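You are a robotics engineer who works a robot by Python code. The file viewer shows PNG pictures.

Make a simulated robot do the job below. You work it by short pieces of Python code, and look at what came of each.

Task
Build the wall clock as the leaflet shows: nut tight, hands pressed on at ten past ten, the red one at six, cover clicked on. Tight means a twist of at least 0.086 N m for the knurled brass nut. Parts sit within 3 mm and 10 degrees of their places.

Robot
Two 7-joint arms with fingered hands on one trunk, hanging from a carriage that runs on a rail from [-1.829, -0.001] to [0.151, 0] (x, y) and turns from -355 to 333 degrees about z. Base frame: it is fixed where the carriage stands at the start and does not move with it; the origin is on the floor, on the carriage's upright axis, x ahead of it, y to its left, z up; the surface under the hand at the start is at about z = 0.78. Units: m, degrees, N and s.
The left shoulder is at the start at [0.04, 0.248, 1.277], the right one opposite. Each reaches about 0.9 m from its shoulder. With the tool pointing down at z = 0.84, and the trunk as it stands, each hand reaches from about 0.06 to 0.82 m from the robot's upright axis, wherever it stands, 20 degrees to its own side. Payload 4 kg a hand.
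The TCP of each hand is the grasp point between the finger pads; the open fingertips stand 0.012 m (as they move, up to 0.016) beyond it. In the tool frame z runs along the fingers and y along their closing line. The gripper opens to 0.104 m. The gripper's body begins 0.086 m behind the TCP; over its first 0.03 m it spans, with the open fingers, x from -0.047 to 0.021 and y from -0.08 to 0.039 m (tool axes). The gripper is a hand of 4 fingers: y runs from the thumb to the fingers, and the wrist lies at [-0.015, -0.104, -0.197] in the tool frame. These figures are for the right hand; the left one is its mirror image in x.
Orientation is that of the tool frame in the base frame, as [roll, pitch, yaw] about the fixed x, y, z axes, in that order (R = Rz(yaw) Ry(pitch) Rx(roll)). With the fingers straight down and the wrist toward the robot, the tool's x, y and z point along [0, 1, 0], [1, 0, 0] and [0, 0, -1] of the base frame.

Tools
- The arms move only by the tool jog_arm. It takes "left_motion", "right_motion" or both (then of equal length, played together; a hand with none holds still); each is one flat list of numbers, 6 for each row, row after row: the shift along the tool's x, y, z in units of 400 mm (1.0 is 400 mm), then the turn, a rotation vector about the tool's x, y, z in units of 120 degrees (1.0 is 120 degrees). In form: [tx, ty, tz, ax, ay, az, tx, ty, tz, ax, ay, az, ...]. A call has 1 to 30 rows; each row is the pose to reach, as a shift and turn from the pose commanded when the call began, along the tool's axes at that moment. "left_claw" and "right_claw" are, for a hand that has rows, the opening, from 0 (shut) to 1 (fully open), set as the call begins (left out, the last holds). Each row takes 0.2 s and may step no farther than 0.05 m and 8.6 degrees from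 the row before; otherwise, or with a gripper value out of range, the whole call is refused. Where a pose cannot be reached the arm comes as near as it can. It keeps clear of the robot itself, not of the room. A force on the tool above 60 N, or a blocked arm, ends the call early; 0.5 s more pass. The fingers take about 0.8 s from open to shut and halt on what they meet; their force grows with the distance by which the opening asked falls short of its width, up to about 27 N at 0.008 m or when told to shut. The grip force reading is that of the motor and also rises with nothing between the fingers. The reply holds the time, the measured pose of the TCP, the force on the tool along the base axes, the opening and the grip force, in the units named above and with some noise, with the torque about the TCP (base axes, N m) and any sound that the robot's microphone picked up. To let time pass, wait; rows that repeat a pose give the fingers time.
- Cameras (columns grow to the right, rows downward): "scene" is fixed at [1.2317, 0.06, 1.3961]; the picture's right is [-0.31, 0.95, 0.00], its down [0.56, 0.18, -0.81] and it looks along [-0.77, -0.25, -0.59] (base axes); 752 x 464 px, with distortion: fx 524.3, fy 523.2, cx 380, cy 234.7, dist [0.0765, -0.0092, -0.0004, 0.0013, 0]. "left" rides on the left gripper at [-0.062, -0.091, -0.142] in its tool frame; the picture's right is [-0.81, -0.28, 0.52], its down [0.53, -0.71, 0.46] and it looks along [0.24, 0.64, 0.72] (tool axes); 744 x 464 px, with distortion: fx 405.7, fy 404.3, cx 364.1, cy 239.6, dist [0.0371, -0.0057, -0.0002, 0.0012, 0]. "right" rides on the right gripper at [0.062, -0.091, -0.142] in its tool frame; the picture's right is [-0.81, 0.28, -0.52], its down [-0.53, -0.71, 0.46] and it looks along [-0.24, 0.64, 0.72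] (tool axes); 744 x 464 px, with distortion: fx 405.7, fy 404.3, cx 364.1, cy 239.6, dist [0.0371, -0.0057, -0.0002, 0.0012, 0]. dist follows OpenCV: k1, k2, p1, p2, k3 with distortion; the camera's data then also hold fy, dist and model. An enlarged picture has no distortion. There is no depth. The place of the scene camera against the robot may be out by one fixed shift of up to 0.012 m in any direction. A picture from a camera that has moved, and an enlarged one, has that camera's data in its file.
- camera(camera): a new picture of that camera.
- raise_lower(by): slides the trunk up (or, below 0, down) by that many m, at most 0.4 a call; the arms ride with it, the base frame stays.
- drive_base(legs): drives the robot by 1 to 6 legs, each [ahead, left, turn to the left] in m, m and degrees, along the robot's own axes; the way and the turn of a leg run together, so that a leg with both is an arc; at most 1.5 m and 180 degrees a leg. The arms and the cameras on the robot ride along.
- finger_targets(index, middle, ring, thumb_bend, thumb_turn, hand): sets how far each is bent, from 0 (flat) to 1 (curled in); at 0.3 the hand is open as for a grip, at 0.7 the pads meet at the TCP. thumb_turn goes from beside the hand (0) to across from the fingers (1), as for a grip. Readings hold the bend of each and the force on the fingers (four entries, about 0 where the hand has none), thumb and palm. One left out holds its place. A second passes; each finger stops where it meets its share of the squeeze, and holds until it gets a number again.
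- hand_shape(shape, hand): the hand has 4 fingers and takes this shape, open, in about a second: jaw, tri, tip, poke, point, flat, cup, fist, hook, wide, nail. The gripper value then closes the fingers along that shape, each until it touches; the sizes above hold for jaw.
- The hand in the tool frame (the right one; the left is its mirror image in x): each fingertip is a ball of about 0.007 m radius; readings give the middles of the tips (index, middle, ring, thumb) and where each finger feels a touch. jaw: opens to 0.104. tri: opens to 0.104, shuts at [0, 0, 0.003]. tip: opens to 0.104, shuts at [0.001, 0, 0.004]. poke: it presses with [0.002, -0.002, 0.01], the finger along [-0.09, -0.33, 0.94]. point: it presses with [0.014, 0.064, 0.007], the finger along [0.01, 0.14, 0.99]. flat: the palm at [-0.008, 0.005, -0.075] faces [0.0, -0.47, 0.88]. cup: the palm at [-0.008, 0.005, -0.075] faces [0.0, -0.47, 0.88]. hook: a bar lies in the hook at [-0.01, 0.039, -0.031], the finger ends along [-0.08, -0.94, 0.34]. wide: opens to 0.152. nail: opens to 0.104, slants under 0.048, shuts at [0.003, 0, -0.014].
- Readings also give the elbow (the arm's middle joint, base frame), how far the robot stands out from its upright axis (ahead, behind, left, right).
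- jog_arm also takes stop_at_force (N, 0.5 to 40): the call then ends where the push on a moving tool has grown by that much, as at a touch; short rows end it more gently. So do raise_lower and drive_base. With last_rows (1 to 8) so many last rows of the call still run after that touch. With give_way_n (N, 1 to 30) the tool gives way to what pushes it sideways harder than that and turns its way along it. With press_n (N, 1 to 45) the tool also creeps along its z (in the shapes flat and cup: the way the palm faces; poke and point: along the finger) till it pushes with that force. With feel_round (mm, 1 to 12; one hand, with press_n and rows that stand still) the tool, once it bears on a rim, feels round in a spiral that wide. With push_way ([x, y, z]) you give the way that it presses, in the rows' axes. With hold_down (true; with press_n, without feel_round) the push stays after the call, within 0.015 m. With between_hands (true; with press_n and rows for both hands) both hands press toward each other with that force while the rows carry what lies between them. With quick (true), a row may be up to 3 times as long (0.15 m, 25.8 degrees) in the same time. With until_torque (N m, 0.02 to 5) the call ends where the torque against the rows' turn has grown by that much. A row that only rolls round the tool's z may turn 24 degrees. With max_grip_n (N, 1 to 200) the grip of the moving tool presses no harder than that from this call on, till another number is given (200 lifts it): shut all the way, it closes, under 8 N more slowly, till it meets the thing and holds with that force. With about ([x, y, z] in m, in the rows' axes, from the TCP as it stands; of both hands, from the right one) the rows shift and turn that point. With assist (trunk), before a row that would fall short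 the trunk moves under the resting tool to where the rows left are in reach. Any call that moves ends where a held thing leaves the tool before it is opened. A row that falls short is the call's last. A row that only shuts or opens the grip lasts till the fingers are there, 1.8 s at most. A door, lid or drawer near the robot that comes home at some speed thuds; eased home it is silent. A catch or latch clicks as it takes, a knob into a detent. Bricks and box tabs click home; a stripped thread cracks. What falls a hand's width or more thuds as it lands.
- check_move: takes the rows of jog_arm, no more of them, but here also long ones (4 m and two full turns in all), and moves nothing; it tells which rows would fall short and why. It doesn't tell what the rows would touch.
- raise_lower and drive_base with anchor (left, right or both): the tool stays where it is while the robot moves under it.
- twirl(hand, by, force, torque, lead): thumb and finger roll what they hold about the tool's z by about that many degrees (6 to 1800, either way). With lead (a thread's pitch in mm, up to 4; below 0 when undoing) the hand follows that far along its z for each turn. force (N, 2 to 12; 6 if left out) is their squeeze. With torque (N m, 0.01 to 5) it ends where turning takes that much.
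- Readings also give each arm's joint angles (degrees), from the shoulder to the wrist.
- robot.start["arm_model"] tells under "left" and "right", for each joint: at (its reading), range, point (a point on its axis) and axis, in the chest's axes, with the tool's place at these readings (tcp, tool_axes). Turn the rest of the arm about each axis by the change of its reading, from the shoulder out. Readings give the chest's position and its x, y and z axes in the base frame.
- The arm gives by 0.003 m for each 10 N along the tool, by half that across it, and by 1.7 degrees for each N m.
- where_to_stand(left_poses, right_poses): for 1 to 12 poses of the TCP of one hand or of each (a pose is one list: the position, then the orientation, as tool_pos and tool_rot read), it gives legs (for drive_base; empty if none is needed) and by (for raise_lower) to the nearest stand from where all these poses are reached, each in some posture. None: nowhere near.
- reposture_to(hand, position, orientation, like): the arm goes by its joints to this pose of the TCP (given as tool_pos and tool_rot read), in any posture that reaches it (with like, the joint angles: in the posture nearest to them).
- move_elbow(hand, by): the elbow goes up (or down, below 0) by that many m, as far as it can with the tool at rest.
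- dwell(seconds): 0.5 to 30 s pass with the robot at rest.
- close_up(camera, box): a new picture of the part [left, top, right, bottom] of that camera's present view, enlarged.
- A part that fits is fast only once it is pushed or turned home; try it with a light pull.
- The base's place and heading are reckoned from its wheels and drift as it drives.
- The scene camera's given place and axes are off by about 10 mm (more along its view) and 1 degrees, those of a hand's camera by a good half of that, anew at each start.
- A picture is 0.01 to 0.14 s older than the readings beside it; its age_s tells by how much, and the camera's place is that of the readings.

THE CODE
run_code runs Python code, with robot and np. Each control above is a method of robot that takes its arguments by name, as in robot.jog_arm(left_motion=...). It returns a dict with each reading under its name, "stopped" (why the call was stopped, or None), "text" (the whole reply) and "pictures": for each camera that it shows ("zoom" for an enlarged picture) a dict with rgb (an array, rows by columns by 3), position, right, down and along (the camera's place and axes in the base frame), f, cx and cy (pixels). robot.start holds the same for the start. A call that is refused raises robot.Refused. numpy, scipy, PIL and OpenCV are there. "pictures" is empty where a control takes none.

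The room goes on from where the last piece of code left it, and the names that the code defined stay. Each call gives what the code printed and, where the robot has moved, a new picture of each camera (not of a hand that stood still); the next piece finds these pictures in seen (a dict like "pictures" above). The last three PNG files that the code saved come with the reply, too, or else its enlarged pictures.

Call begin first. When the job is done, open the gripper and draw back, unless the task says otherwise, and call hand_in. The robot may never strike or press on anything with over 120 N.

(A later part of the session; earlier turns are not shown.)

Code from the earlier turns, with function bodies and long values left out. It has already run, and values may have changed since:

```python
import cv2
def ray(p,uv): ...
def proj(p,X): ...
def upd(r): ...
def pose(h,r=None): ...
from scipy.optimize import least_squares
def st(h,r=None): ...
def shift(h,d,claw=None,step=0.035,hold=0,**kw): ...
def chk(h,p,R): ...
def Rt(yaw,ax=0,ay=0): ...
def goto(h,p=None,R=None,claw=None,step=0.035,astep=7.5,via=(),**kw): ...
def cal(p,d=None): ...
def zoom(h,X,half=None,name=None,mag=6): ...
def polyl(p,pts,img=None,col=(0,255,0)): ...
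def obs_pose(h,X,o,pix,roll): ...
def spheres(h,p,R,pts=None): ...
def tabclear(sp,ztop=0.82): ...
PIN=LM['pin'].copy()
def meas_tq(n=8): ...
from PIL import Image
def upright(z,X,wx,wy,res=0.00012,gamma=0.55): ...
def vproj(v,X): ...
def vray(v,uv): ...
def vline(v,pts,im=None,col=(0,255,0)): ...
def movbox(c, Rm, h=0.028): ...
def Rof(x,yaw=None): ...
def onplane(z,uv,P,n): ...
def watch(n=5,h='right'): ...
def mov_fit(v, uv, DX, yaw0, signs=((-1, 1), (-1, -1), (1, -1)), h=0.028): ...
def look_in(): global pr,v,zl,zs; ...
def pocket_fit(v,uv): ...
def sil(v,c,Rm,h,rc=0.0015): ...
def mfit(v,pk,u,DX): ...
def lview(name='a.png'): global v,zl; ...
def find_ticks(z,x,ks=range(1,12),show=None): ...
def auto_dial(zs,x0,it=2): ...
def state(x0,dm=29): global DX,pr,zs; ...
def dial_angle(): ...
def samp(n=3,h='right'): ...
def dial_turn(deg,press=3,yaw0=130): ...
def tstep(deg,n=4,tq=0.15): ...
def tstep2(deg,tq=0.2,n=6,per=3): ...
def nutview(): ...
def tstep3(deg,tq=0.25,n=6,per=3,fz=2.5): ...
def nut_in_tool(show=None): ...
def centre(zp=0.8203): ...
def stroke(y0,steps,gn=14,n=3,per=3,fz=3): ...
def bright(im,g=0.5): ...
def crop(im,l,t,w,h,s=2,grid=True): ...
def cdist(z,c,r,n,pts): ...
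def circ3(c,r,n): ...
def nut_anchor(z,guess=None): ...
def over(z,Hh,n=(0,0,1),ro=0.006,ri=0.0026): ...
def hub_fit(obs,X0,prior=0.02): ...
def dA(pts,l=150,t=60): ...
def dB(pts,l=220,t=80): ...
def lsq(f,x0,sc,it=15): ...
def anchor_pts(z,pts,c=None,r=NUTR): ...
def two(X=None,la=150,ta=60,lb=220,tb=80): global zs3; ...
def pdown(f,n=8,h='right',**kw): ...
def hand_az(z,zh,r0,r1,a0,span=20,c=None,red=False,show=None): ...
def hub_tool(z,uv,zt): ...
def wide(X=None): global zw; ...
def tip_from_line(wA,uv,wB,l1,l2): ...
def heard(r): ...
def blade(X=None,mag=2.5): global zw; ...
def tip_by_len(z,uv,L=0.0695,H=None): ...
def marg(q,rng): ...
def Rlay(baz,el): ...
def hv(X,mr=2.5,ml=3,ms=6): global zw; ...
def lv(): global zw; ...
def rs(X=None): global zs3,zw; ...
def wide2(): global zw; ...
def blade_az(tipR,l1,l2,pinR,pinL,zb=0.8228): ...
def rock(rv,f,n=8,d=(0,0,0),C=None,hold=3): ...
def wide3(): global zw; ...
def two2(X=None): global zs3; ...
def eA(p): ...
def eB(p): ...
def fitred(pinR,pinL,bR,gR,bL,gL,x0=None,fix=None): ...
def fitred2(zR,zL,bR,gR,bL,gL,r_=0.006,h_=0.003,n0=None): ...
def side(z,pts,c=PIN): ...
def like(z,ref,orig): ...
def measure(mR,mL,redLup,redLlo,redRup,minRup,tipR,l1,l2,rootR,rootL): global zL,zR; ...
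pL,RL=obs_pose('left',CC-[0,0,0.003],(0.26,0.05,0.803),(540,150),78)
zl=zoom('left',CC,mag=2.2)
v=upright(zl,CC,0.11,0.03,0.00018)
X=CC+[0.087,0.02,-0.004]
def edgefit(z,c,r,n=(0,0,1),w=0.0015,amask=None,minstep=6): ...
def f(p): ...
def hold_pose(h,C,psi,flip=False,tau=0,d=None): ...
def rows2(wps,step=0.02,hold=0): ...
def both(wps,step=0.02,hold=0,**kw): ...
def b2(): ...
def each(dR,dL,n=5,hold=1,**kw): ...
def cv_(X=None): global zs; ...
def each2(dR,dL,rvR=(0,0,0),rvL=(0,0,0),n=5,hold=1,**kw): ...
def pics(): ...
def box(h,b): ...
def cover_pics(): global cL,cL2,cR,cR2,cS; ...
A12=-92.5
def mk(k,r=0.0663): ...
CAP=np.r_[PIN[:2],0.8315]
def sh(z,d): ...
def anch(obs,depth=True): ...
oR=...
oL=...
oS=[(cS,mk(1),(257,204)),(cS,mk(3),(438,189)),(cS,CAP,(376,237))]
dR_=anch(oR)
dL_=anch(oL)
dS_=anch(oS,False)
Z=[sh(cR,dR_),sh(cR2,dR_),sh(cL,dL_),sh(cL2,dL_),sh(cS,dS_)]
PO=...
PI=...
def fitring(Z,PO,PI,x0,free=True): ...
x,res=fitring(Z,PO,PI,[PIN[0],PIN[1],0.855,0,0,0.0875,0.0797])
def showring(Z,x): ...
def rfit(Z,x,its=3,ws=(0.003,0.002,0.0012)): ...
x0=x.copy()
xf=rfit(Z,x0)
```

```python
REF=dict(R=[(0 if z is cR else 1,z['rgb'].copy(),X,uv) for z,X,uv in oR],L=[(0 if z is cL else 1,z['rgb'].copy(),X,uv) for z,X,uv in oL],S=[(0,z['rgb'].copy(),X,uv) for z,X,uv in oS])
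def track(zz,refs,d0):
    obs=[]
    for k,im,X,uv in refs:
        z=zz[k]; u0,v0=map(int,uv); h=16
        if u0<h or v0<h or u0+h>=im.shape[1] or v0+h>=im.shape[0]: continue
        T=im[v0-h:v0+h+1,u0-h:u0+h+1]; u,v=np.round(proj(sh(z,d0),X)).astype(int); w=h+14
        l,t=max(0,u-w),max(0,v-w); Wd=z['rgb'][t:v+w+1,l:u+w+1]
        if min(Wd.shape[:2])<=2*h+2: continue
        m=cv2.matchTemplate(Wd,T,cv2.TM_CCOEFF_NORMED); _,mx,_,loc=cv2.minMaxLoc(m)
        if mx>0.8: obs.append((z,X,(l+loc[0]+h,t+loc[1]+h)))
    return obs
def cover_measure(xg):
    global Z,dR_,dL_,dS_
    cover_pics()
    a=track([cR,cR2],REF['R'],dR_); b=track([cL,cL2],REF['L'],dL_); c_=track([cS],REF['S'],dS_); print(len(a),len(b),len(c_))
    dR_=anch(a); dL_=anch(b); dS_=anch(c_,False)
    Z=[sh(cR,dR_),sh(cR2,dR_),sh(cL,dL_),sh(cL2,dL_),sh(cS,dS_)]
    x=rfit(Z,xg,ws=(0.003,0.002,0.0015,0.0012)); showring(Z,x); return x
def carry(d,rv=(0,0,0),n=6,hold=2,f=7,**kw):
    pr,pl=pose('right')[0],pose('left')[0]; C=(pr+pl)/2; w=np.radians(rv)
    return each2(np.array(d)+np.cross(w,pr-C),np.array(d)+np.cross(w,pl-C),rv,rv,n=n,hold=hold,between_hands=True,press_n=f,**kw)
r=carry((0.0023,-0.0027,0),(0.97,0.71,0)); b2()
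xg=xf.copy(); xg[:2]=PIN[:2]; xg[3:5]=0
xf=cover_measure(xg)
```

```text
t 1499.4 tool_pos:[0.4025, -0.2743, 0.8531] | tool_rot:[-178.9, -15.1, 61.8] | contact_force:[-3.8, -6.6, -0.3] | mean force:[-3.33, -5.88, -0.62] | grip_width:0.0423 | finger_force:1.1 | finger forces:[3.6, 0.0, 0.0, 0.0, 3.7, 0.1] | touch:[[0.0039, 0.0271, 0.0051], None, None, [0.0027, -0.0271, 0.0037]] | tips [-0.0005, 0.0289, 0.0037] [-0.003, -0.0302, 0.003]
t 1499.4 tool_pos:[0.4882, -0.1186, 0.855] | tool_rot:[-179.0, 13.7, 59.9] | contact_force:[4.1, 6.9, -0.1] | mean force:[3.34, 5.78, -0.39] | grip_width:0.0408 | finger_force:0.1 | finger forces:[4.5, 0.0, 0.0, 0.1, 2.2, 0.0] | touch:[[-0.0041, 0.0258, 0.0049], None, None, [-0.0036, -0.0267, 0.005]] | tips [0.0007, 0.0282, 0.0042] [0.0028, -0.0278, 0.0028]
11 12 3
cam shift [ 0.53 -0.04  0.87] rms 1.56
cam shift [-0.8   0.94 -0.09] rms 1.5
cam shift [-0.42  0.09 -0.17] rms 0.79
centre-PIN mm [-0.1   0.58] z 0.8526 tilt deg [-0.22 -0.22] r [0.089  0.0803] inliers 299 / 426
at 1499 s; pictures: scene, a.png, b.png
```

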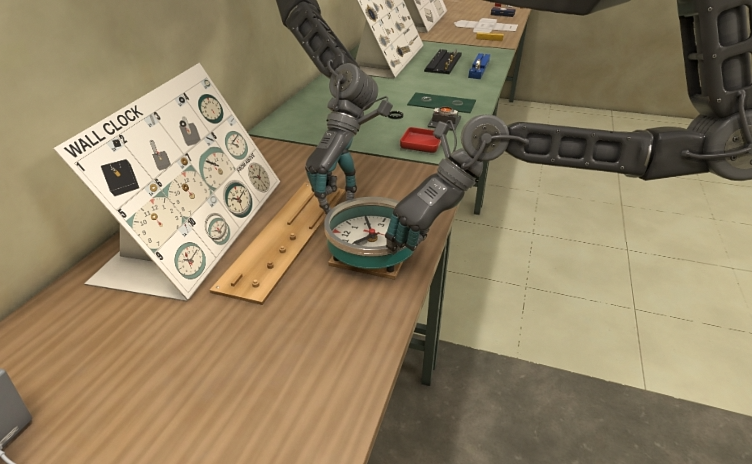

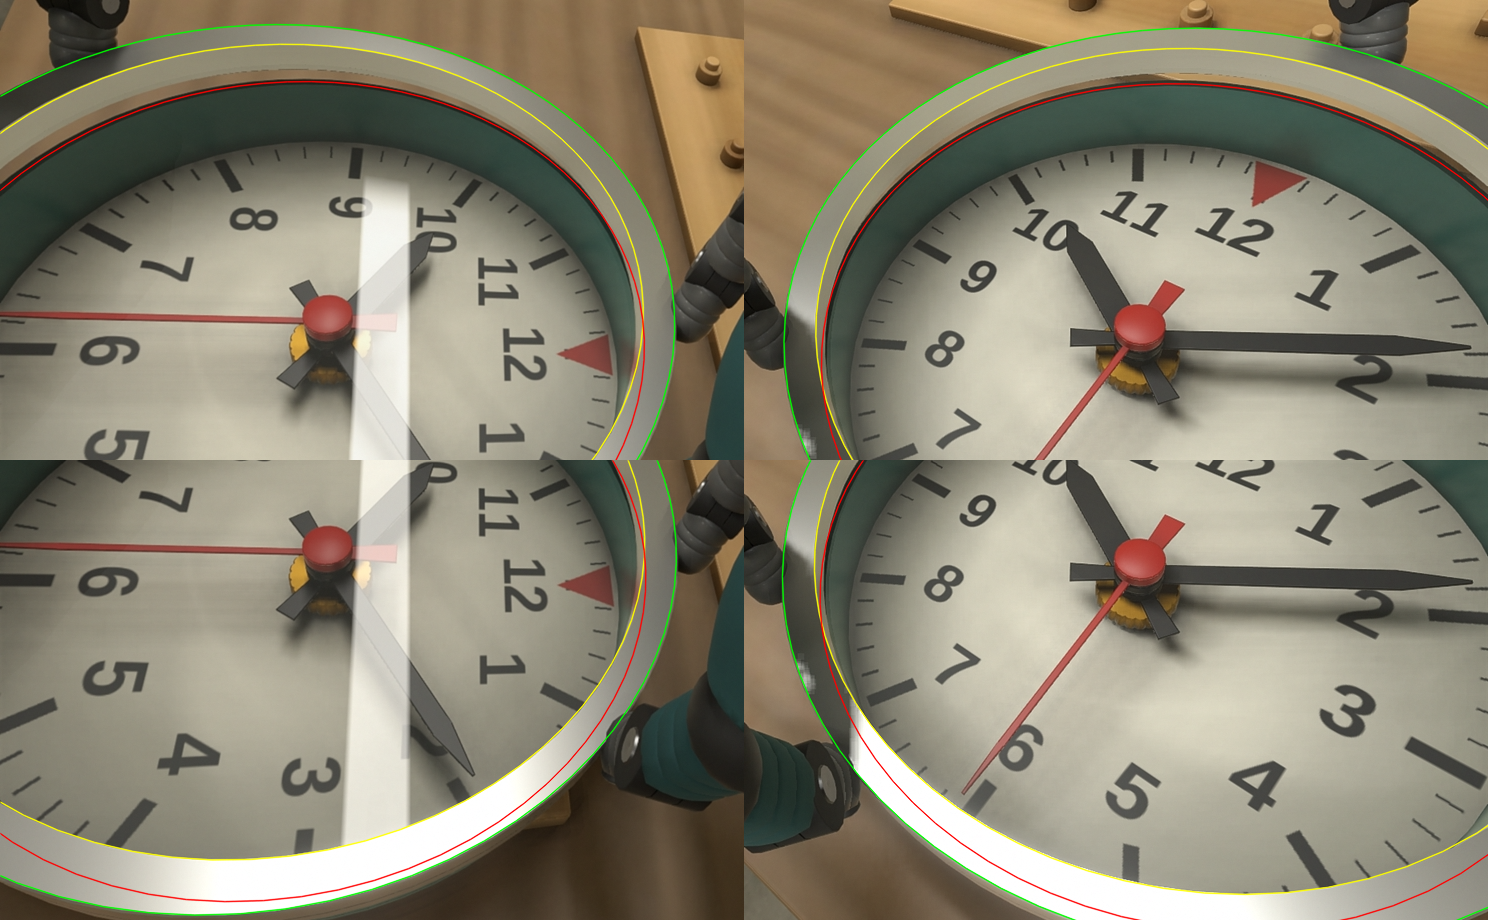

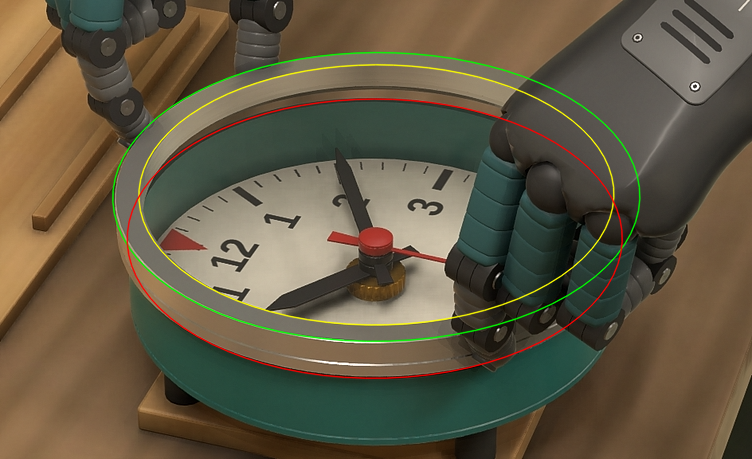

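```python
r=carry((0,-0.0004,-0.0028),n=5); b2()
xg=xf.copy(); xg[2]-=0.0028; xf=cover_measure(xg)
off=xf[:2]-PIN[:2]
if np.linalg.norm(off)<0.0012:
    r=carry(np.r_[-0.6*off,-0.0028],n=6); b2(); print(heard(r))
    xg=xf.copy(); xg[2]-=0.0025; xf=cover_measure(xg)
```

```text
t 1501.0 tool_pos:[0.402, -0.2749, 0.8506] | tool_rot:[-179.1, -15.2, 61.6] | contact_force:[-2.9, -5.6, -0.1] | mean force:[-3.76, -5.88, 0.08] | grip_width:0.0423 | finger_force:0.4 | finger forces:[3.8, 0.0, 0.0, 0.0, 3.4, 0.0] | touch:[[0.0037, 0.0268, 0.0055], None, None, [0.0017, -0.0267, 0.0039]] | tips [-0.0005, 0.0289, 0.0037] [-0.003, -0.0302, 0.003]
t 1501.0 tool_pos:[0.4867, -0.1189, 0.8516] | tool_rot:[-179.0, 13.7, 59.7] | contact_force:[3.0, 6.5, -0.7] | mean force:[3.33, 6.18, -0.68] | grip_width:0.0408 | finger_force:0.3 | finger forces:[4.2, 0.1, 0.1, 0.0, 2.6, 0.1] | touch:[[-0.0041, 0.0259, 0.0045], None, None, [-0.003, -0.027, 0.0046]] | tips [0.0007, 0.0282, 0.0042] [0.0028, -0.0278, 0.0028]
11 12 3
cam shift [0.28 0.09 0.71] rms 1.53
cam shift [1.12 0.25 0.63] rms 1.53
cam shift [-0.42  0.09 -0.17] rms 0.79
centre-PIN mm [-0.09 -0.17] z 0.8497 tilt deg [-0.2  -0.08] r [0.0892 0.0804] inliers 304 / 425
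t 1502.9 tool_pos:[0.4045, -0.2752, 0.8486] | tool_rot:[-179.0, -15.2, 61.6] | contact_force:[-3.5, -5.4, -0.7] | mean force:[-3.15, -5.03, -0.31] | grip_width:0.0422 | finger_force:1.0 | finger forces:[3.2, 0.0, 0.0, 0.0, 3.2, 0.0] | touch:[[0.0028, 0.0268, 0.0051], None, None, [0.0012, -0.0284, 0.0044]] | tips [0.001, 0.0284, 0.0046] [-0.003, -0.0302, 0.003]
t 1502.9 tool_pos:[0.4863, -0.1202, 0.8491] | tool_rot:[-179.0, 13.6, 59.7] | contact_force:[3.0, 5.4, 0.4] | mean force:[3.04, 5.43, -0.81] | grip_width:0.0408 | finger_force:1.0 | finger forces:[3.5, 0.0, 0.1, 0.1, 2.8, 0.1] | touch:[[-0.0034, 0.0279, 0.0086], None, None, [-0.002, -0.0267, 0.0038]] | tips [0.0007, 0.0282, 0.0042] [0.002, -0.0284, 0.0033]
[]
11 12 3
cam shift [-1.04  1.43  0.03] rms 1.42
cam shift [1.25 0.83 0.68] rms 1.59
cam shift [-0.42  0.09 -0.17] rms 0.79
centre-PIN mm [ 0.27 -0.06] z 0.8462 tilt deg [-0.03 -0.24] r [0.0892 0.0804] inliers 282 / 412
at 1503 s; pictures: scene, right, left, a.png, b.png
```

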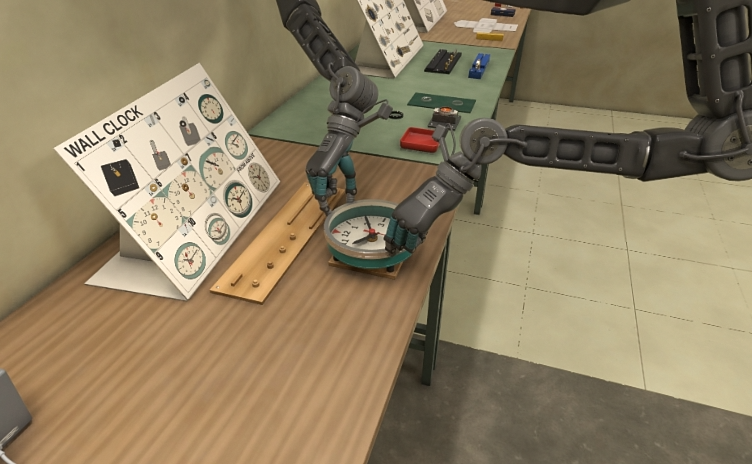

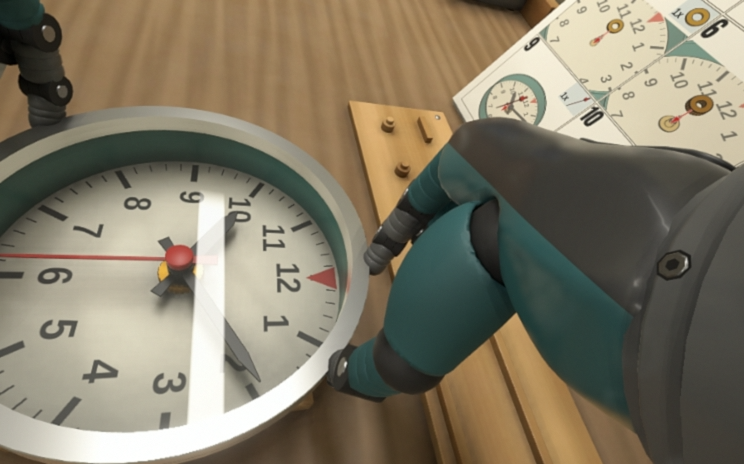

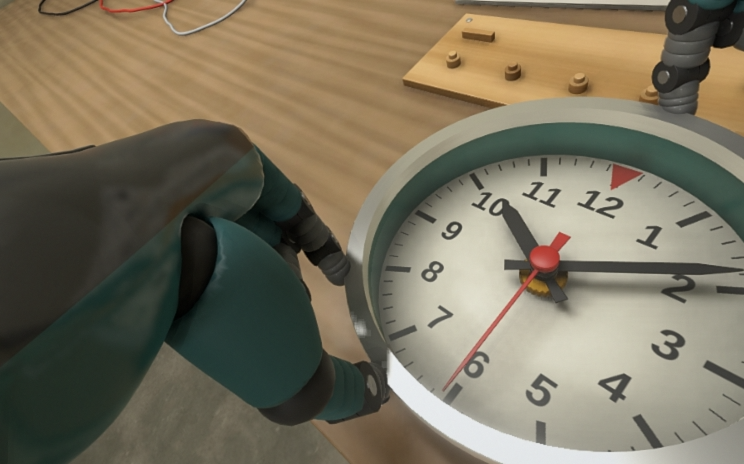

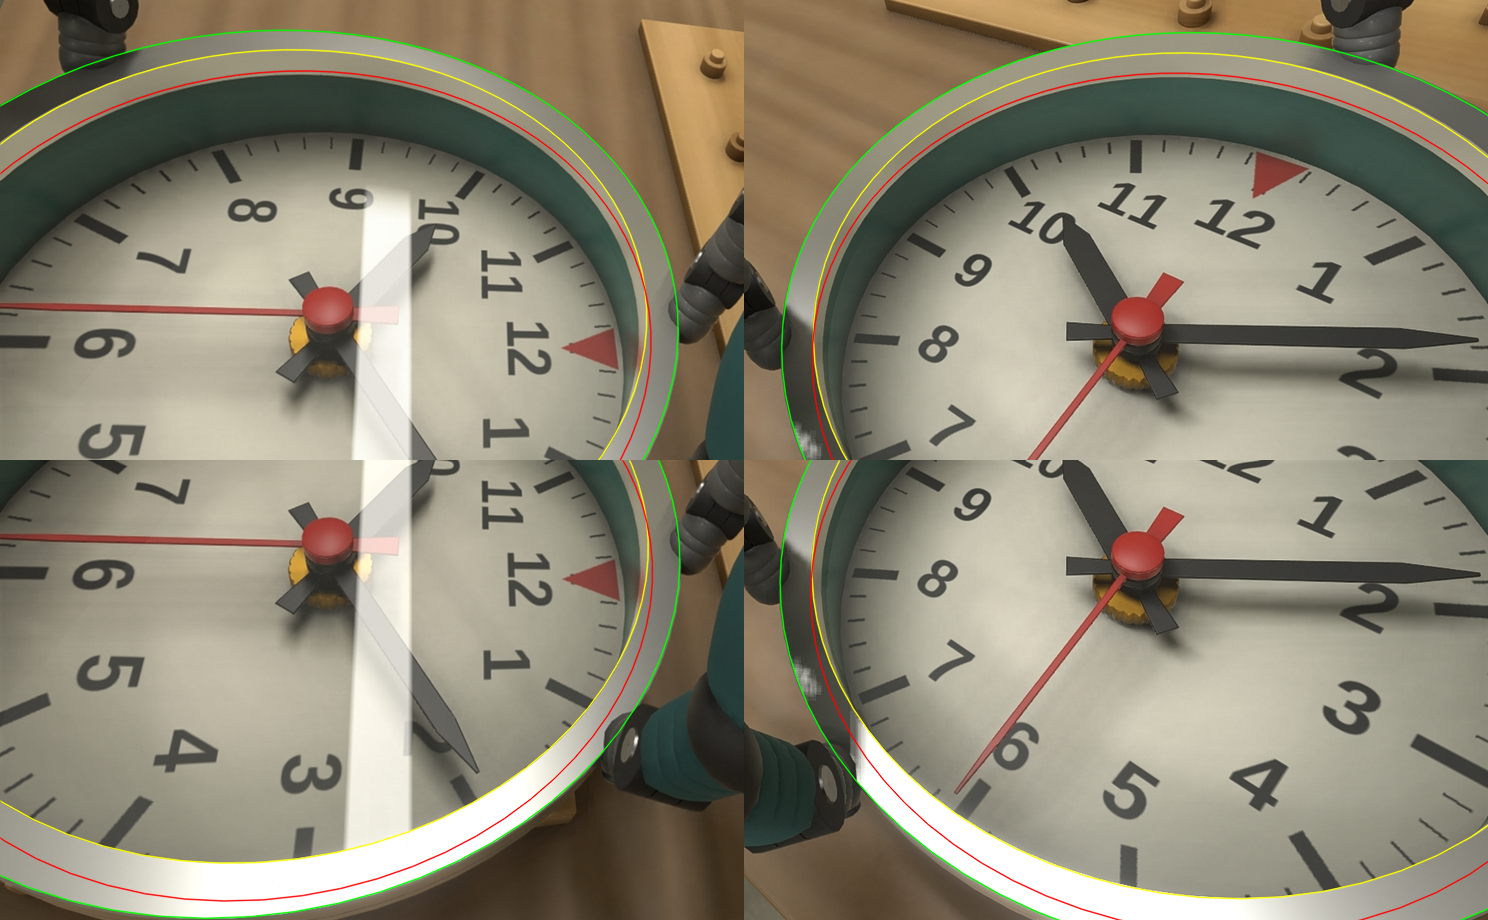

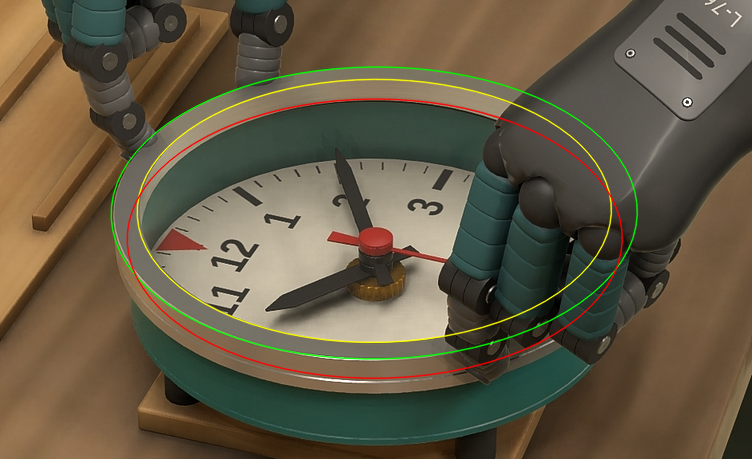

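```python
r=carry((0,0,-0.003),n=6); b2(); print(heard(r))
xg=xf.copy(); xg[2]-=0.002; xf=cover_measure(xg)
```

```text
t 1504.8 tool_pos:[0.4058, -0.275, 0.8463] | tool_rot:[-179.1, -15.2, 61.6] | contact_force:[-3.5, -5.6, 3.5] | mean force:[-3.91, -5.38, 3.12] | grip_width:0.0423 | finger_force:0.7 | finger forces:[3.7, 0.0, 0.0, 0.0, 3.4, 0.1] | touch:[[0.002, 0.0299, 0.0112], None, None, [0.0003, -0.0303, 0.0076]] | tips [-0.0014, 0.0275, 0.0045] [-0.003, -0.0302, 0.003]
   >> heard: snap
t 1504.8 tool_pos:[0.4872, -0.1215, 0.8472] | tool_rot:[-179.2, 13.7, 59.8] | contact_force:[3.2, 6.5, 4.1] | mean force:[3.31, 6.05, 3.91] | grip_width:0.0412 | finger_force:0.9 | finger forces:[4.6, 0.1, 0.1, 0.0, 2.6, 0.0] | touch:[[-0.0015, 0.0301, 0.0111], None, None, [-0.0016, -0.0293, 0.0065]] | tips [0.0009, 0.0279, 0.004] [0.0018, -0.0291, 0.0029]
   >> heard: snap
['heard: snap']
11 12 3
cam shift [-1.28  1.58  0.78] rms 1.28
cam shift [0.35 1.54 0.9 ] rms 1.66
cam shift [-0.42  0.09 -0.17] rms 0.79
centre-PIN mm [0.15 0.32] z 0.8446 tilt deg [-0.35  0.35] r [0.0892 0.0804] inliers 285 / 410
at 1505 s; pictures: scene, a.png, b.png
```

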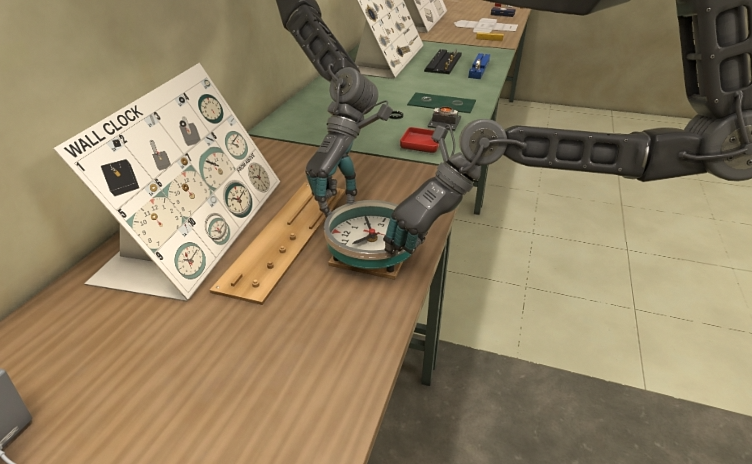

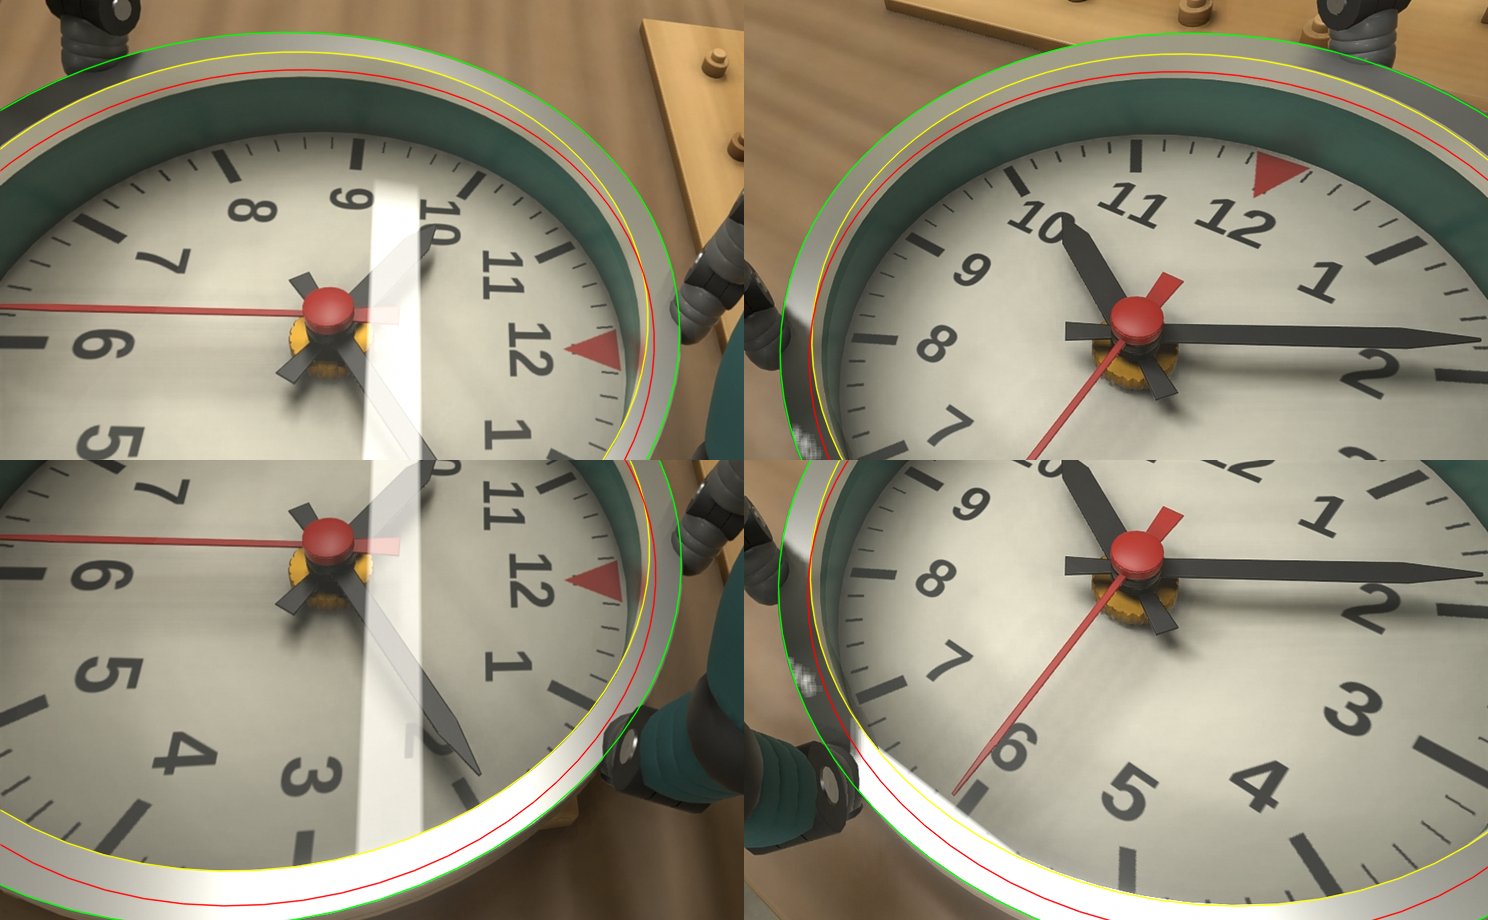

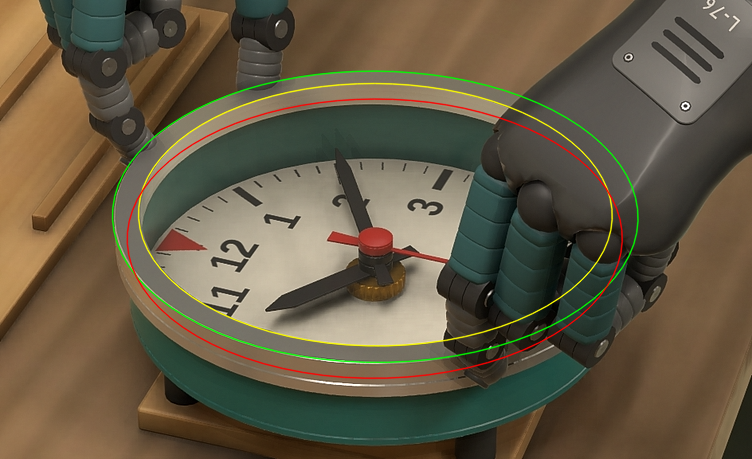

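```python
def fz(): 
    r=upd(robot.dwell(seconds=1.0)); print('Fz',r['right_mean force'][2],r['left_mean force'][2],heard(r))
fz()
r=carry((0,0,0.0015),n=4,hold=1); print(heard(r)); fz()
r=carry((0,0,0.0015),n=4,hold=1); print(heard(r)); fz(); b2()
xg=xf.copy(); xf2=cover_measure(xg)
```

```text
Fz 2.63 3.24 []
[]
Fz 0.52 0.39 []
[]
Fz -1.46 -1.25 []
t 1510.5 tool_pos:[0.404, -0.2729, 0.8471] | tool_rot:[-179.0, -15.1, 61.6] | contact_force:[-4.4, -5.6, -0.5] | mean force:[-3.62, -5.46, -1.46] | grip_width:0.0421 | finger_force:0.7 | finger forces:[3.5, 0.0, 0.0, 0.0, 3.2, 0.0] | touch:[[0.0021, 0.0299, 0.0112], None, None, [0.0005, -0.0302, 0.007]] | tips [-0.0015, 0.0288, 0.003] [-0.003, -0.0302, 0.003]
t 1510.5 tool_pos:[0.4866, -0.1218, 0.8486] | tool_rot:[-179.0, 13.5, 59.8] | contact_force:[4.0, 6.2, -1.4] | mean force:[3.46, 6.52, -1.25] | grip_width:0.0407 | finger_force:0.5 | finger forces:[4.5, 0.0, 0.0, 0.1, 2.5, 0.0] | touch:[[-0.0024, 0.0297, 0.0117], None, None, [-0.0011, -0.0292, 0.005]] | tips [0.0009, 0.0279, 0.004] [0.0018, -0.0291, 0.0029]
11 12 3
cam shift [0.09 0.23 0.49] rms 1.43
cam shift [ 0.52  1.76 -0.04] rms 1.63
cam shift [-0.24  0.15 -0.46] rms 0.79
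centre-PIN mm [0.01 0.38] z 0.8447 tilt deg [-0.52  0.5 ] r [0.0891 0.0803] inliers 296 / 416
at 1511 s; pictures: scene, a.png, b.png
```

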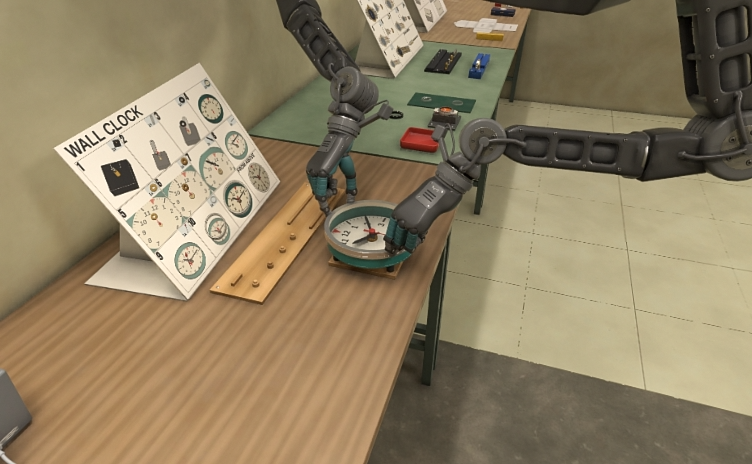

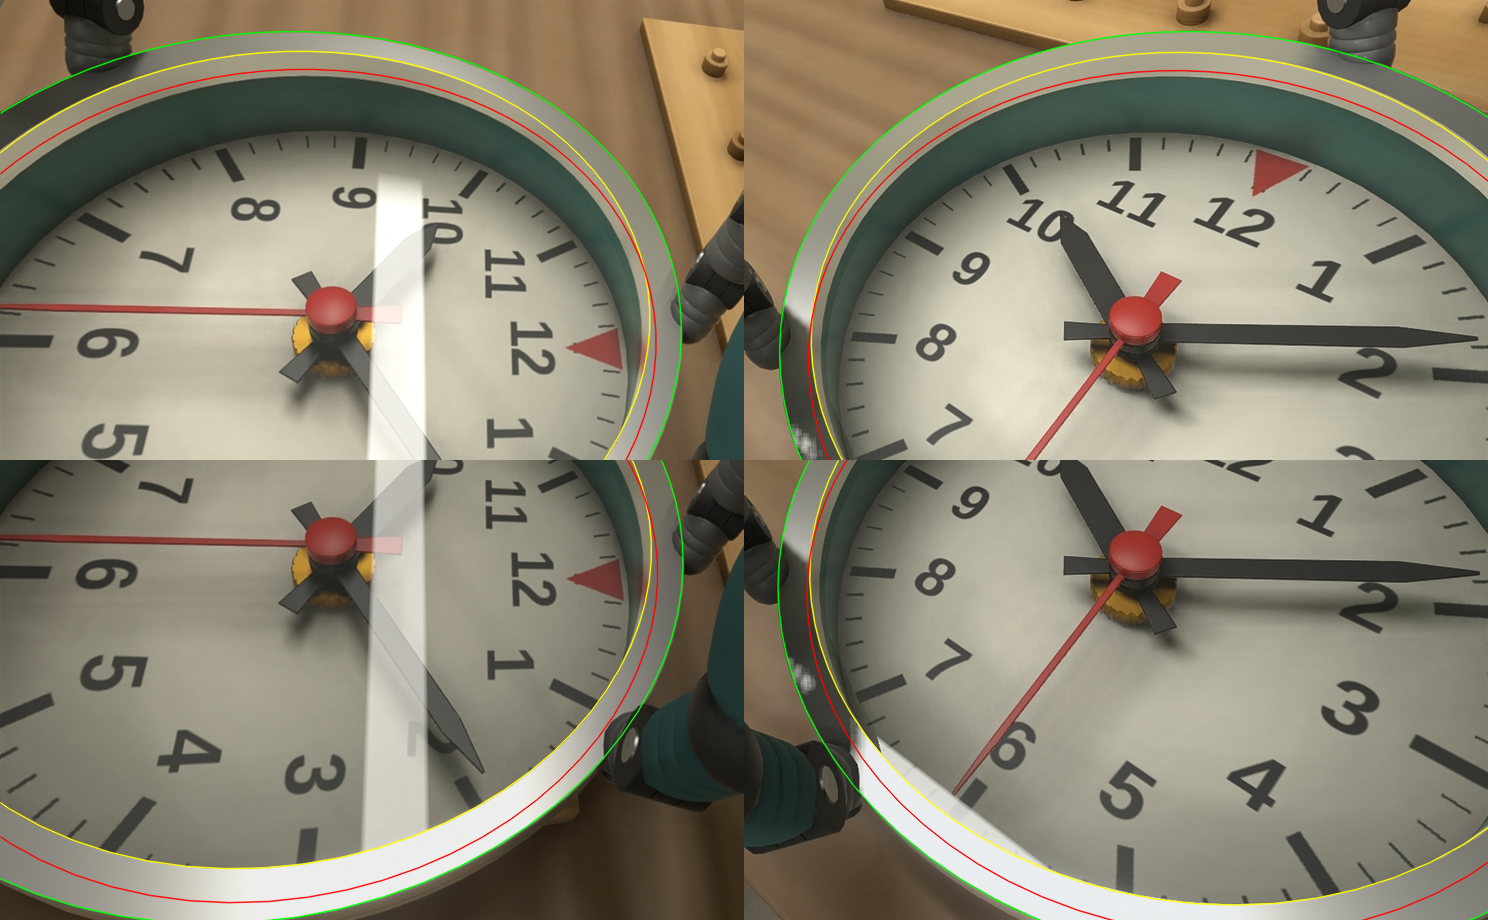

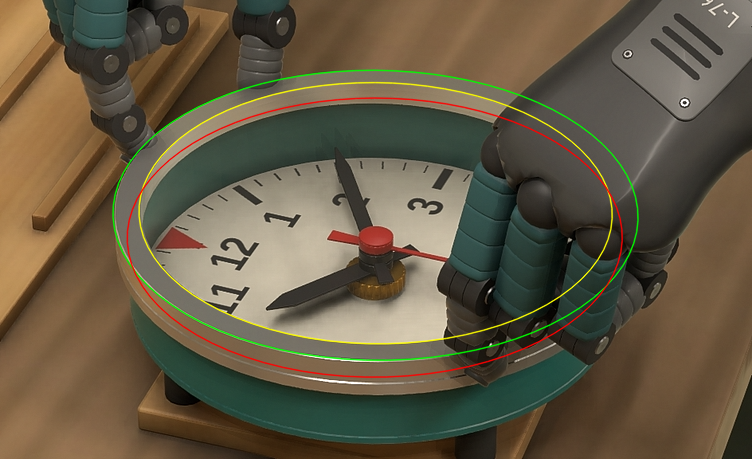

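```python
r=carry((0,0,-0.0017),n=4,hold=1); print(heard(r)); fz()
pr,pl=pose('right')[0],pose('left')[0]; u=pl-pr; u[2]=0; u/=np.linalg.norm(u)
r=each(-0.008*u,0.008*u,n=8,hold=1); b2()
r=each(-0.015*u+[0,0,0.01],0.015*u+[0,0,0.01],n=4,hold=0); 
r=each(-0.01*u+[0,0,0.06],0.01*u+[0,0,0.06],n=5,hold=1); b2()
print(dial_angle())
zs=zoom('scene',PIN,name='b.png'); zr=zoom('right',PIN,mag=1.3,name='a.png')
```

```text
[]
Fz 1.74 0.68 []
t 1514.6 tool_pos:[0.4018, -0.2767, 0.8483] | tool_rot:[-179.0, -15.5, 61.8] | contact_force:[-1.4, -1.2, 0.3] | grip_width:0.0408 | finger_force:0.6 | finger forces:[0.1, 0.0, 0.0, 0.0, 0.3, 0.0] | tips [-0.0004, 0.0268, 0.0037] [-0.0006, -0.0296, 0.0029]
t 1514.6 tool_pos:[0.488, -0.1165, 0.8466] | tool_rot:[-179.0, 14.0, 59.8] | contact_force:[-1.2, 0.6, 0.0] | grip_width:0.0407 | finger_force:0.8 | finger forces:[0.0, 0.0, 0.0, 0.0, 0.0, 0.0] | tips [0.0002, 0.0266, 0.0045] [0.0004, -0.0277, 0.0029]
t 1517.4 tool_pos:[0.39, -0.3, 0.9186] | tool_rot:[-179.0, -15.5, 61.8] | contact_force:[-0.5, -0.2, 0.2] | grip_width:0.0417 | finger_force:0.1 | finger forces:[0.1, 0.0, 0.0, 0.1, 0.1, 0.0] | tips [-0.0003, 0.0279, 0.0036] [-0.0006, -0.0296, 0.0029]
t 1517.4 tool_pos:[0.4994, -0.0928, 0.9182] | tool_rot:[-179.0, 14.0, 59.8] | contact_force:[-0.1, -0.3, -0.2] | grip_width:0.0422 | finger_force:0.1 | finger forces:[0.0, 0.0, 0.0, 0.1, 0.0, 0.0] | tips [-0.0003, 0.028, 0.0039] [-0.0005, -0.0285, 0.0031]
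(np.float64(-91.9), np.float64(-95.4), 340)
at 1517 s; pictures: scene, right, left, b.png, a.png
```

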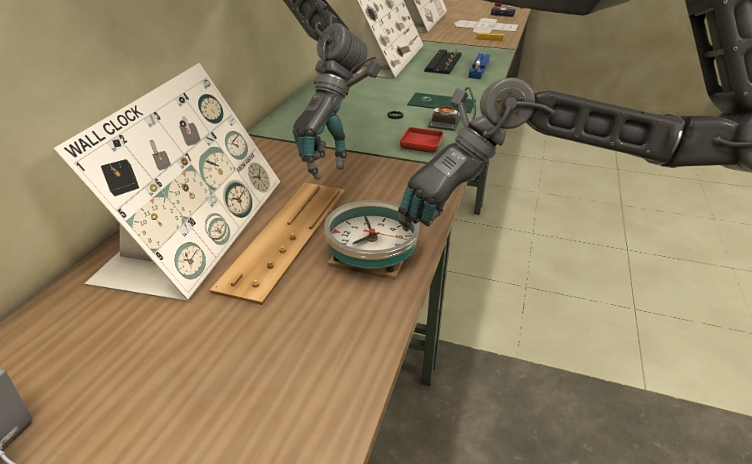

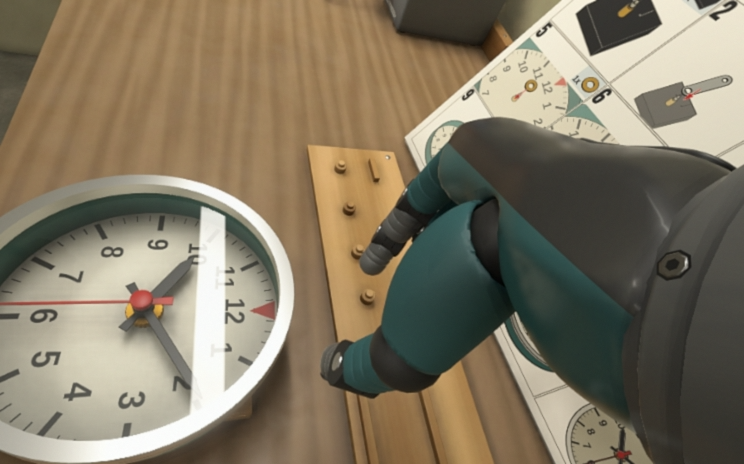

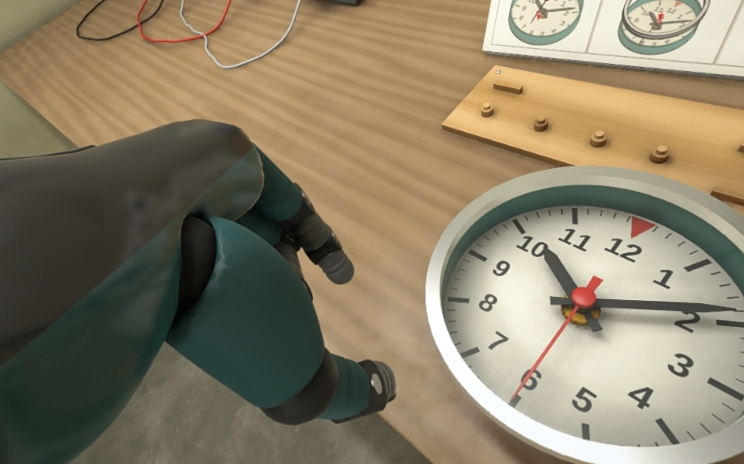

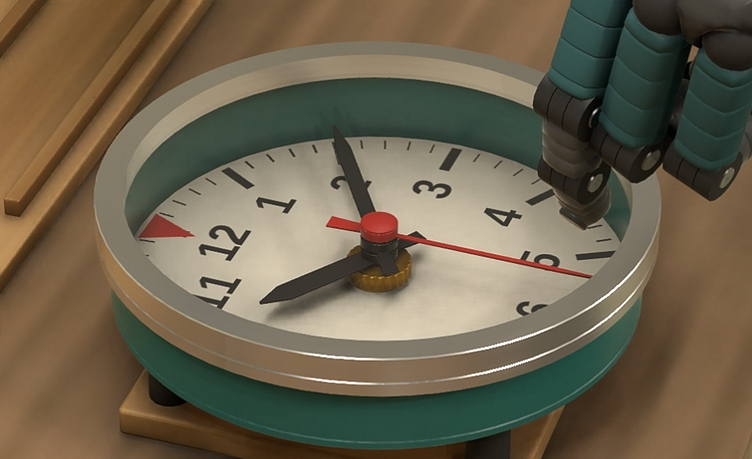

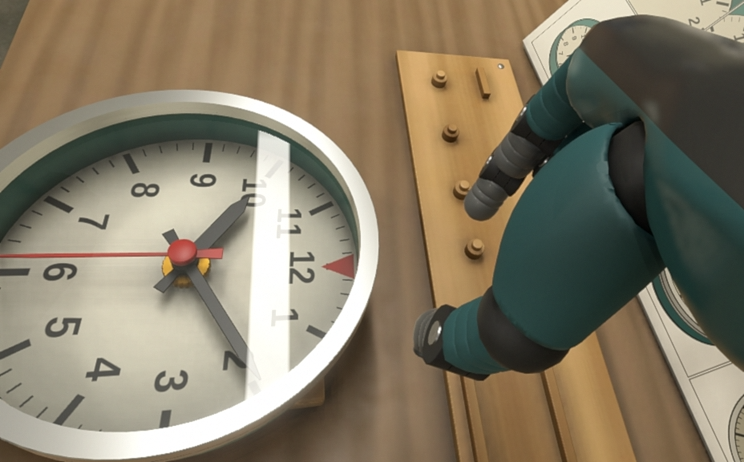

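```python
goto('right',(0.33,-0.30,0.96),Rt(80,0,0),step=0.03)
pL,RL=obs_pose('left',(0.4417,-0.195,0.815),(0.37,0.075,0.822),(540,150),62); print(pL,tabclear(spheres('left',pL,RL),0.845))
goto('left',np.r_[pL[0],0.03,0.93],RL,step=0.03,astep=6); goto('left',pL+[0,0.02,0.0],RL,step=0.02); st('left')
X=np.array([0.4417,-0.195,0.815]); zl=zoom('left',X,mag=1.7); v=upright(zl,X,0.105,0.045,0.00016); Image.fromarray(v['rgb']).save('a.png')
zs=zoom('scene',PIN,name='b.png')
```

```text
Traceback (most recent call last):
  File "code308", line 1, in <module>
    goto('right',(0.33,-0.30,0.96),Rt(80,0,0),step=0.03)
    ~~~~^^^^^^^^^^^^^^^^^^^^^^^^^^^^^^^^^^^^^^^^^^^^^^^^
  File "code12", line 17, in goto
    if e>0.006 or ea>2.5: raise Off(str((p1-p,ea))+r['text'])
                          ^^^^^^^^^^^^^^^^^^^^^^^^^^^^^^^^^^^
Off: (array([ 0.0074,  0.0011, -0.0061]), np.float64(2.9029089619899437))t: 1518.6
left_tool_pos: [0.4997, -0.0928, 0.9181]
left_tool_rot: [-179.0, 14.0, 59.8]
left_contact_force: [0.6, -0.1, 1.0]
left_ft_torque: [0.0, 0.03, -0.01]
left_grip_width: 0.0422
left_finger_force: 0.1
left_shape: tip
left_bend: [0.53, 0.93, 0.95, 0.55, 1.0]
left_finger forces: [0.0, 0.0, 0.0, 0.1, 0.0, 0.0]
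left_fingertips: [[-0.0003, 0.028, 0.0039], [0.0084, -0.0024, -0.0471], [0.025, -0.0073, -0.0551], [-0.0005, -0.0285, 0.0031]]
left_joint angles: [-7.4, 36.9, -39.5, 131.7, 1.1, -67.9, 58.5]
left_elbow: [0.3811, 0.3599, 1.0765]
right_tool_pos: [0.3374, -0.2989, 0.9539]
right_tool_rot: [179.9, -2.1, 78.0]
right_contact_force: [-0.5, 0.2, -0.3]
right_ft_torque: [0.02, 0.01, 0.04]
right_grip_width: 0.0418
right_finger_force: 0.0
right_shape: tip
right_bend: [0.53, 0.93, 0.95, 0.53, 1.0]
right_finger forces: [0.1, 0.0, 0.0, 0.0, 0.0, 0.0]
right_fingertips: [[-0.0003, 0.0279, 0.0036], [-0.0085, -0.0045, -0.0468], [-0.0248, -0.0073, -0.0552], [-0.0006, -0.0296, 0.0029]]
right_joint angles: [47.4, 71.1, -95.0, 143.9, 7.8, -60.4, 76.2]
right_elbow: [-0.0044, -0.5436, 1.2563]
right hand out of reach, approached as far as the arm can: row 4 (row 4: joint 4 at its end (1 is at the shoulder); short by 0.011 m and 3.0 degrees)
right joints allow a turn about the tool's z of: [0.0, -270.0]
trunk travel left (down, up): [-0.47, 0.293]
robot x, y, heading: [0.1522, 0.0015, -29.5]
stands out: [0.405, 0.094, 0.507, 0.608]
chest position: [0.1473, 0.0009, 1.3473]
chest axes: [[0.8691, -0.4946, 0.0001], [0.4946, 0.8691, 0.0001], [-0.0001, -0.0001, 1.0]]
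at 1519 s; pictures: scene, right
```

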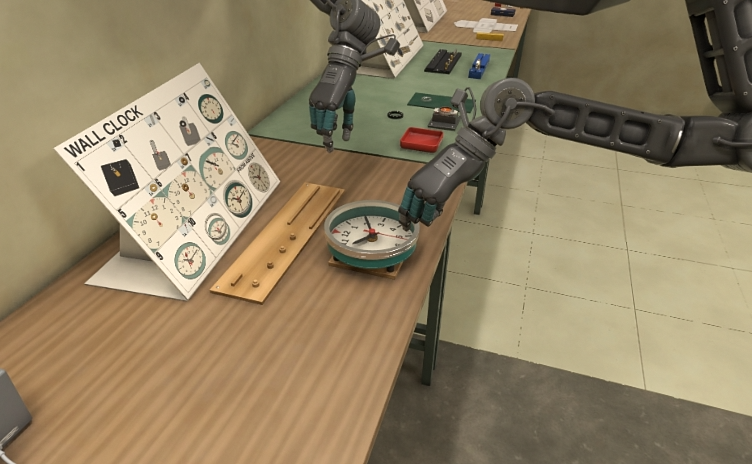

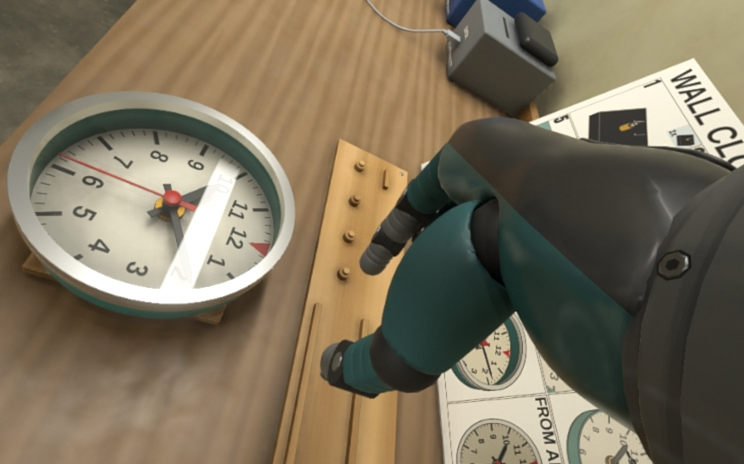

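```python
pL,RL=obs_pose('left',(0.4417,-0.195,0.815),(0.37,0.085,0.822),(540,150),62); print(pL,tabclear(spheres('left',pL,RL),0.845))
shift('left',(0,0.08,0.01),step=0.03)
via=np.r_[pL[0],0.02,0.92]; chk('left',via,RL)
goto('left',via,RL,step=0.03,astep=6); goto('left',pL+[0,0.02,0.0],RL,step=0.02); st('left')
X=np.array([0.4417,-0.195,0.815]); zl=zoom('left',X,mag=1.5); v=upright(zl,X,0.105,0.045,0.00016); Image.fromarray(v['rgb']).save('a.png')
zs=zoom('scene',PIN,name='b.png')
```

```text
[ 0.4965 -0.0363  0.8502] 0.06560524752986857
every row is in reach
left fingertips at the last pose, as now bent (base frame): [[0.497, 0.0, 0.939], [0.476, 0.056, 0.945], [0.484, 0.07, 0.954], [0.502, 0.039, 0.898]]
left t 1524.5 pos [0.4963, -0.0162, 0.8492] rot [123.0, -28.8, 27.4] F [0.3, -0.5, 0.4] w 0.0422 gf 0.0 ff [0.1, 0.1, 0.0, 0.0, 0.0, 0.1] q [-24.8, 46.7, -43.4, 99.9, -143.9, -45.6, 134.6]
at 1524 s; pictures: scene, left, a.png, b.png
```

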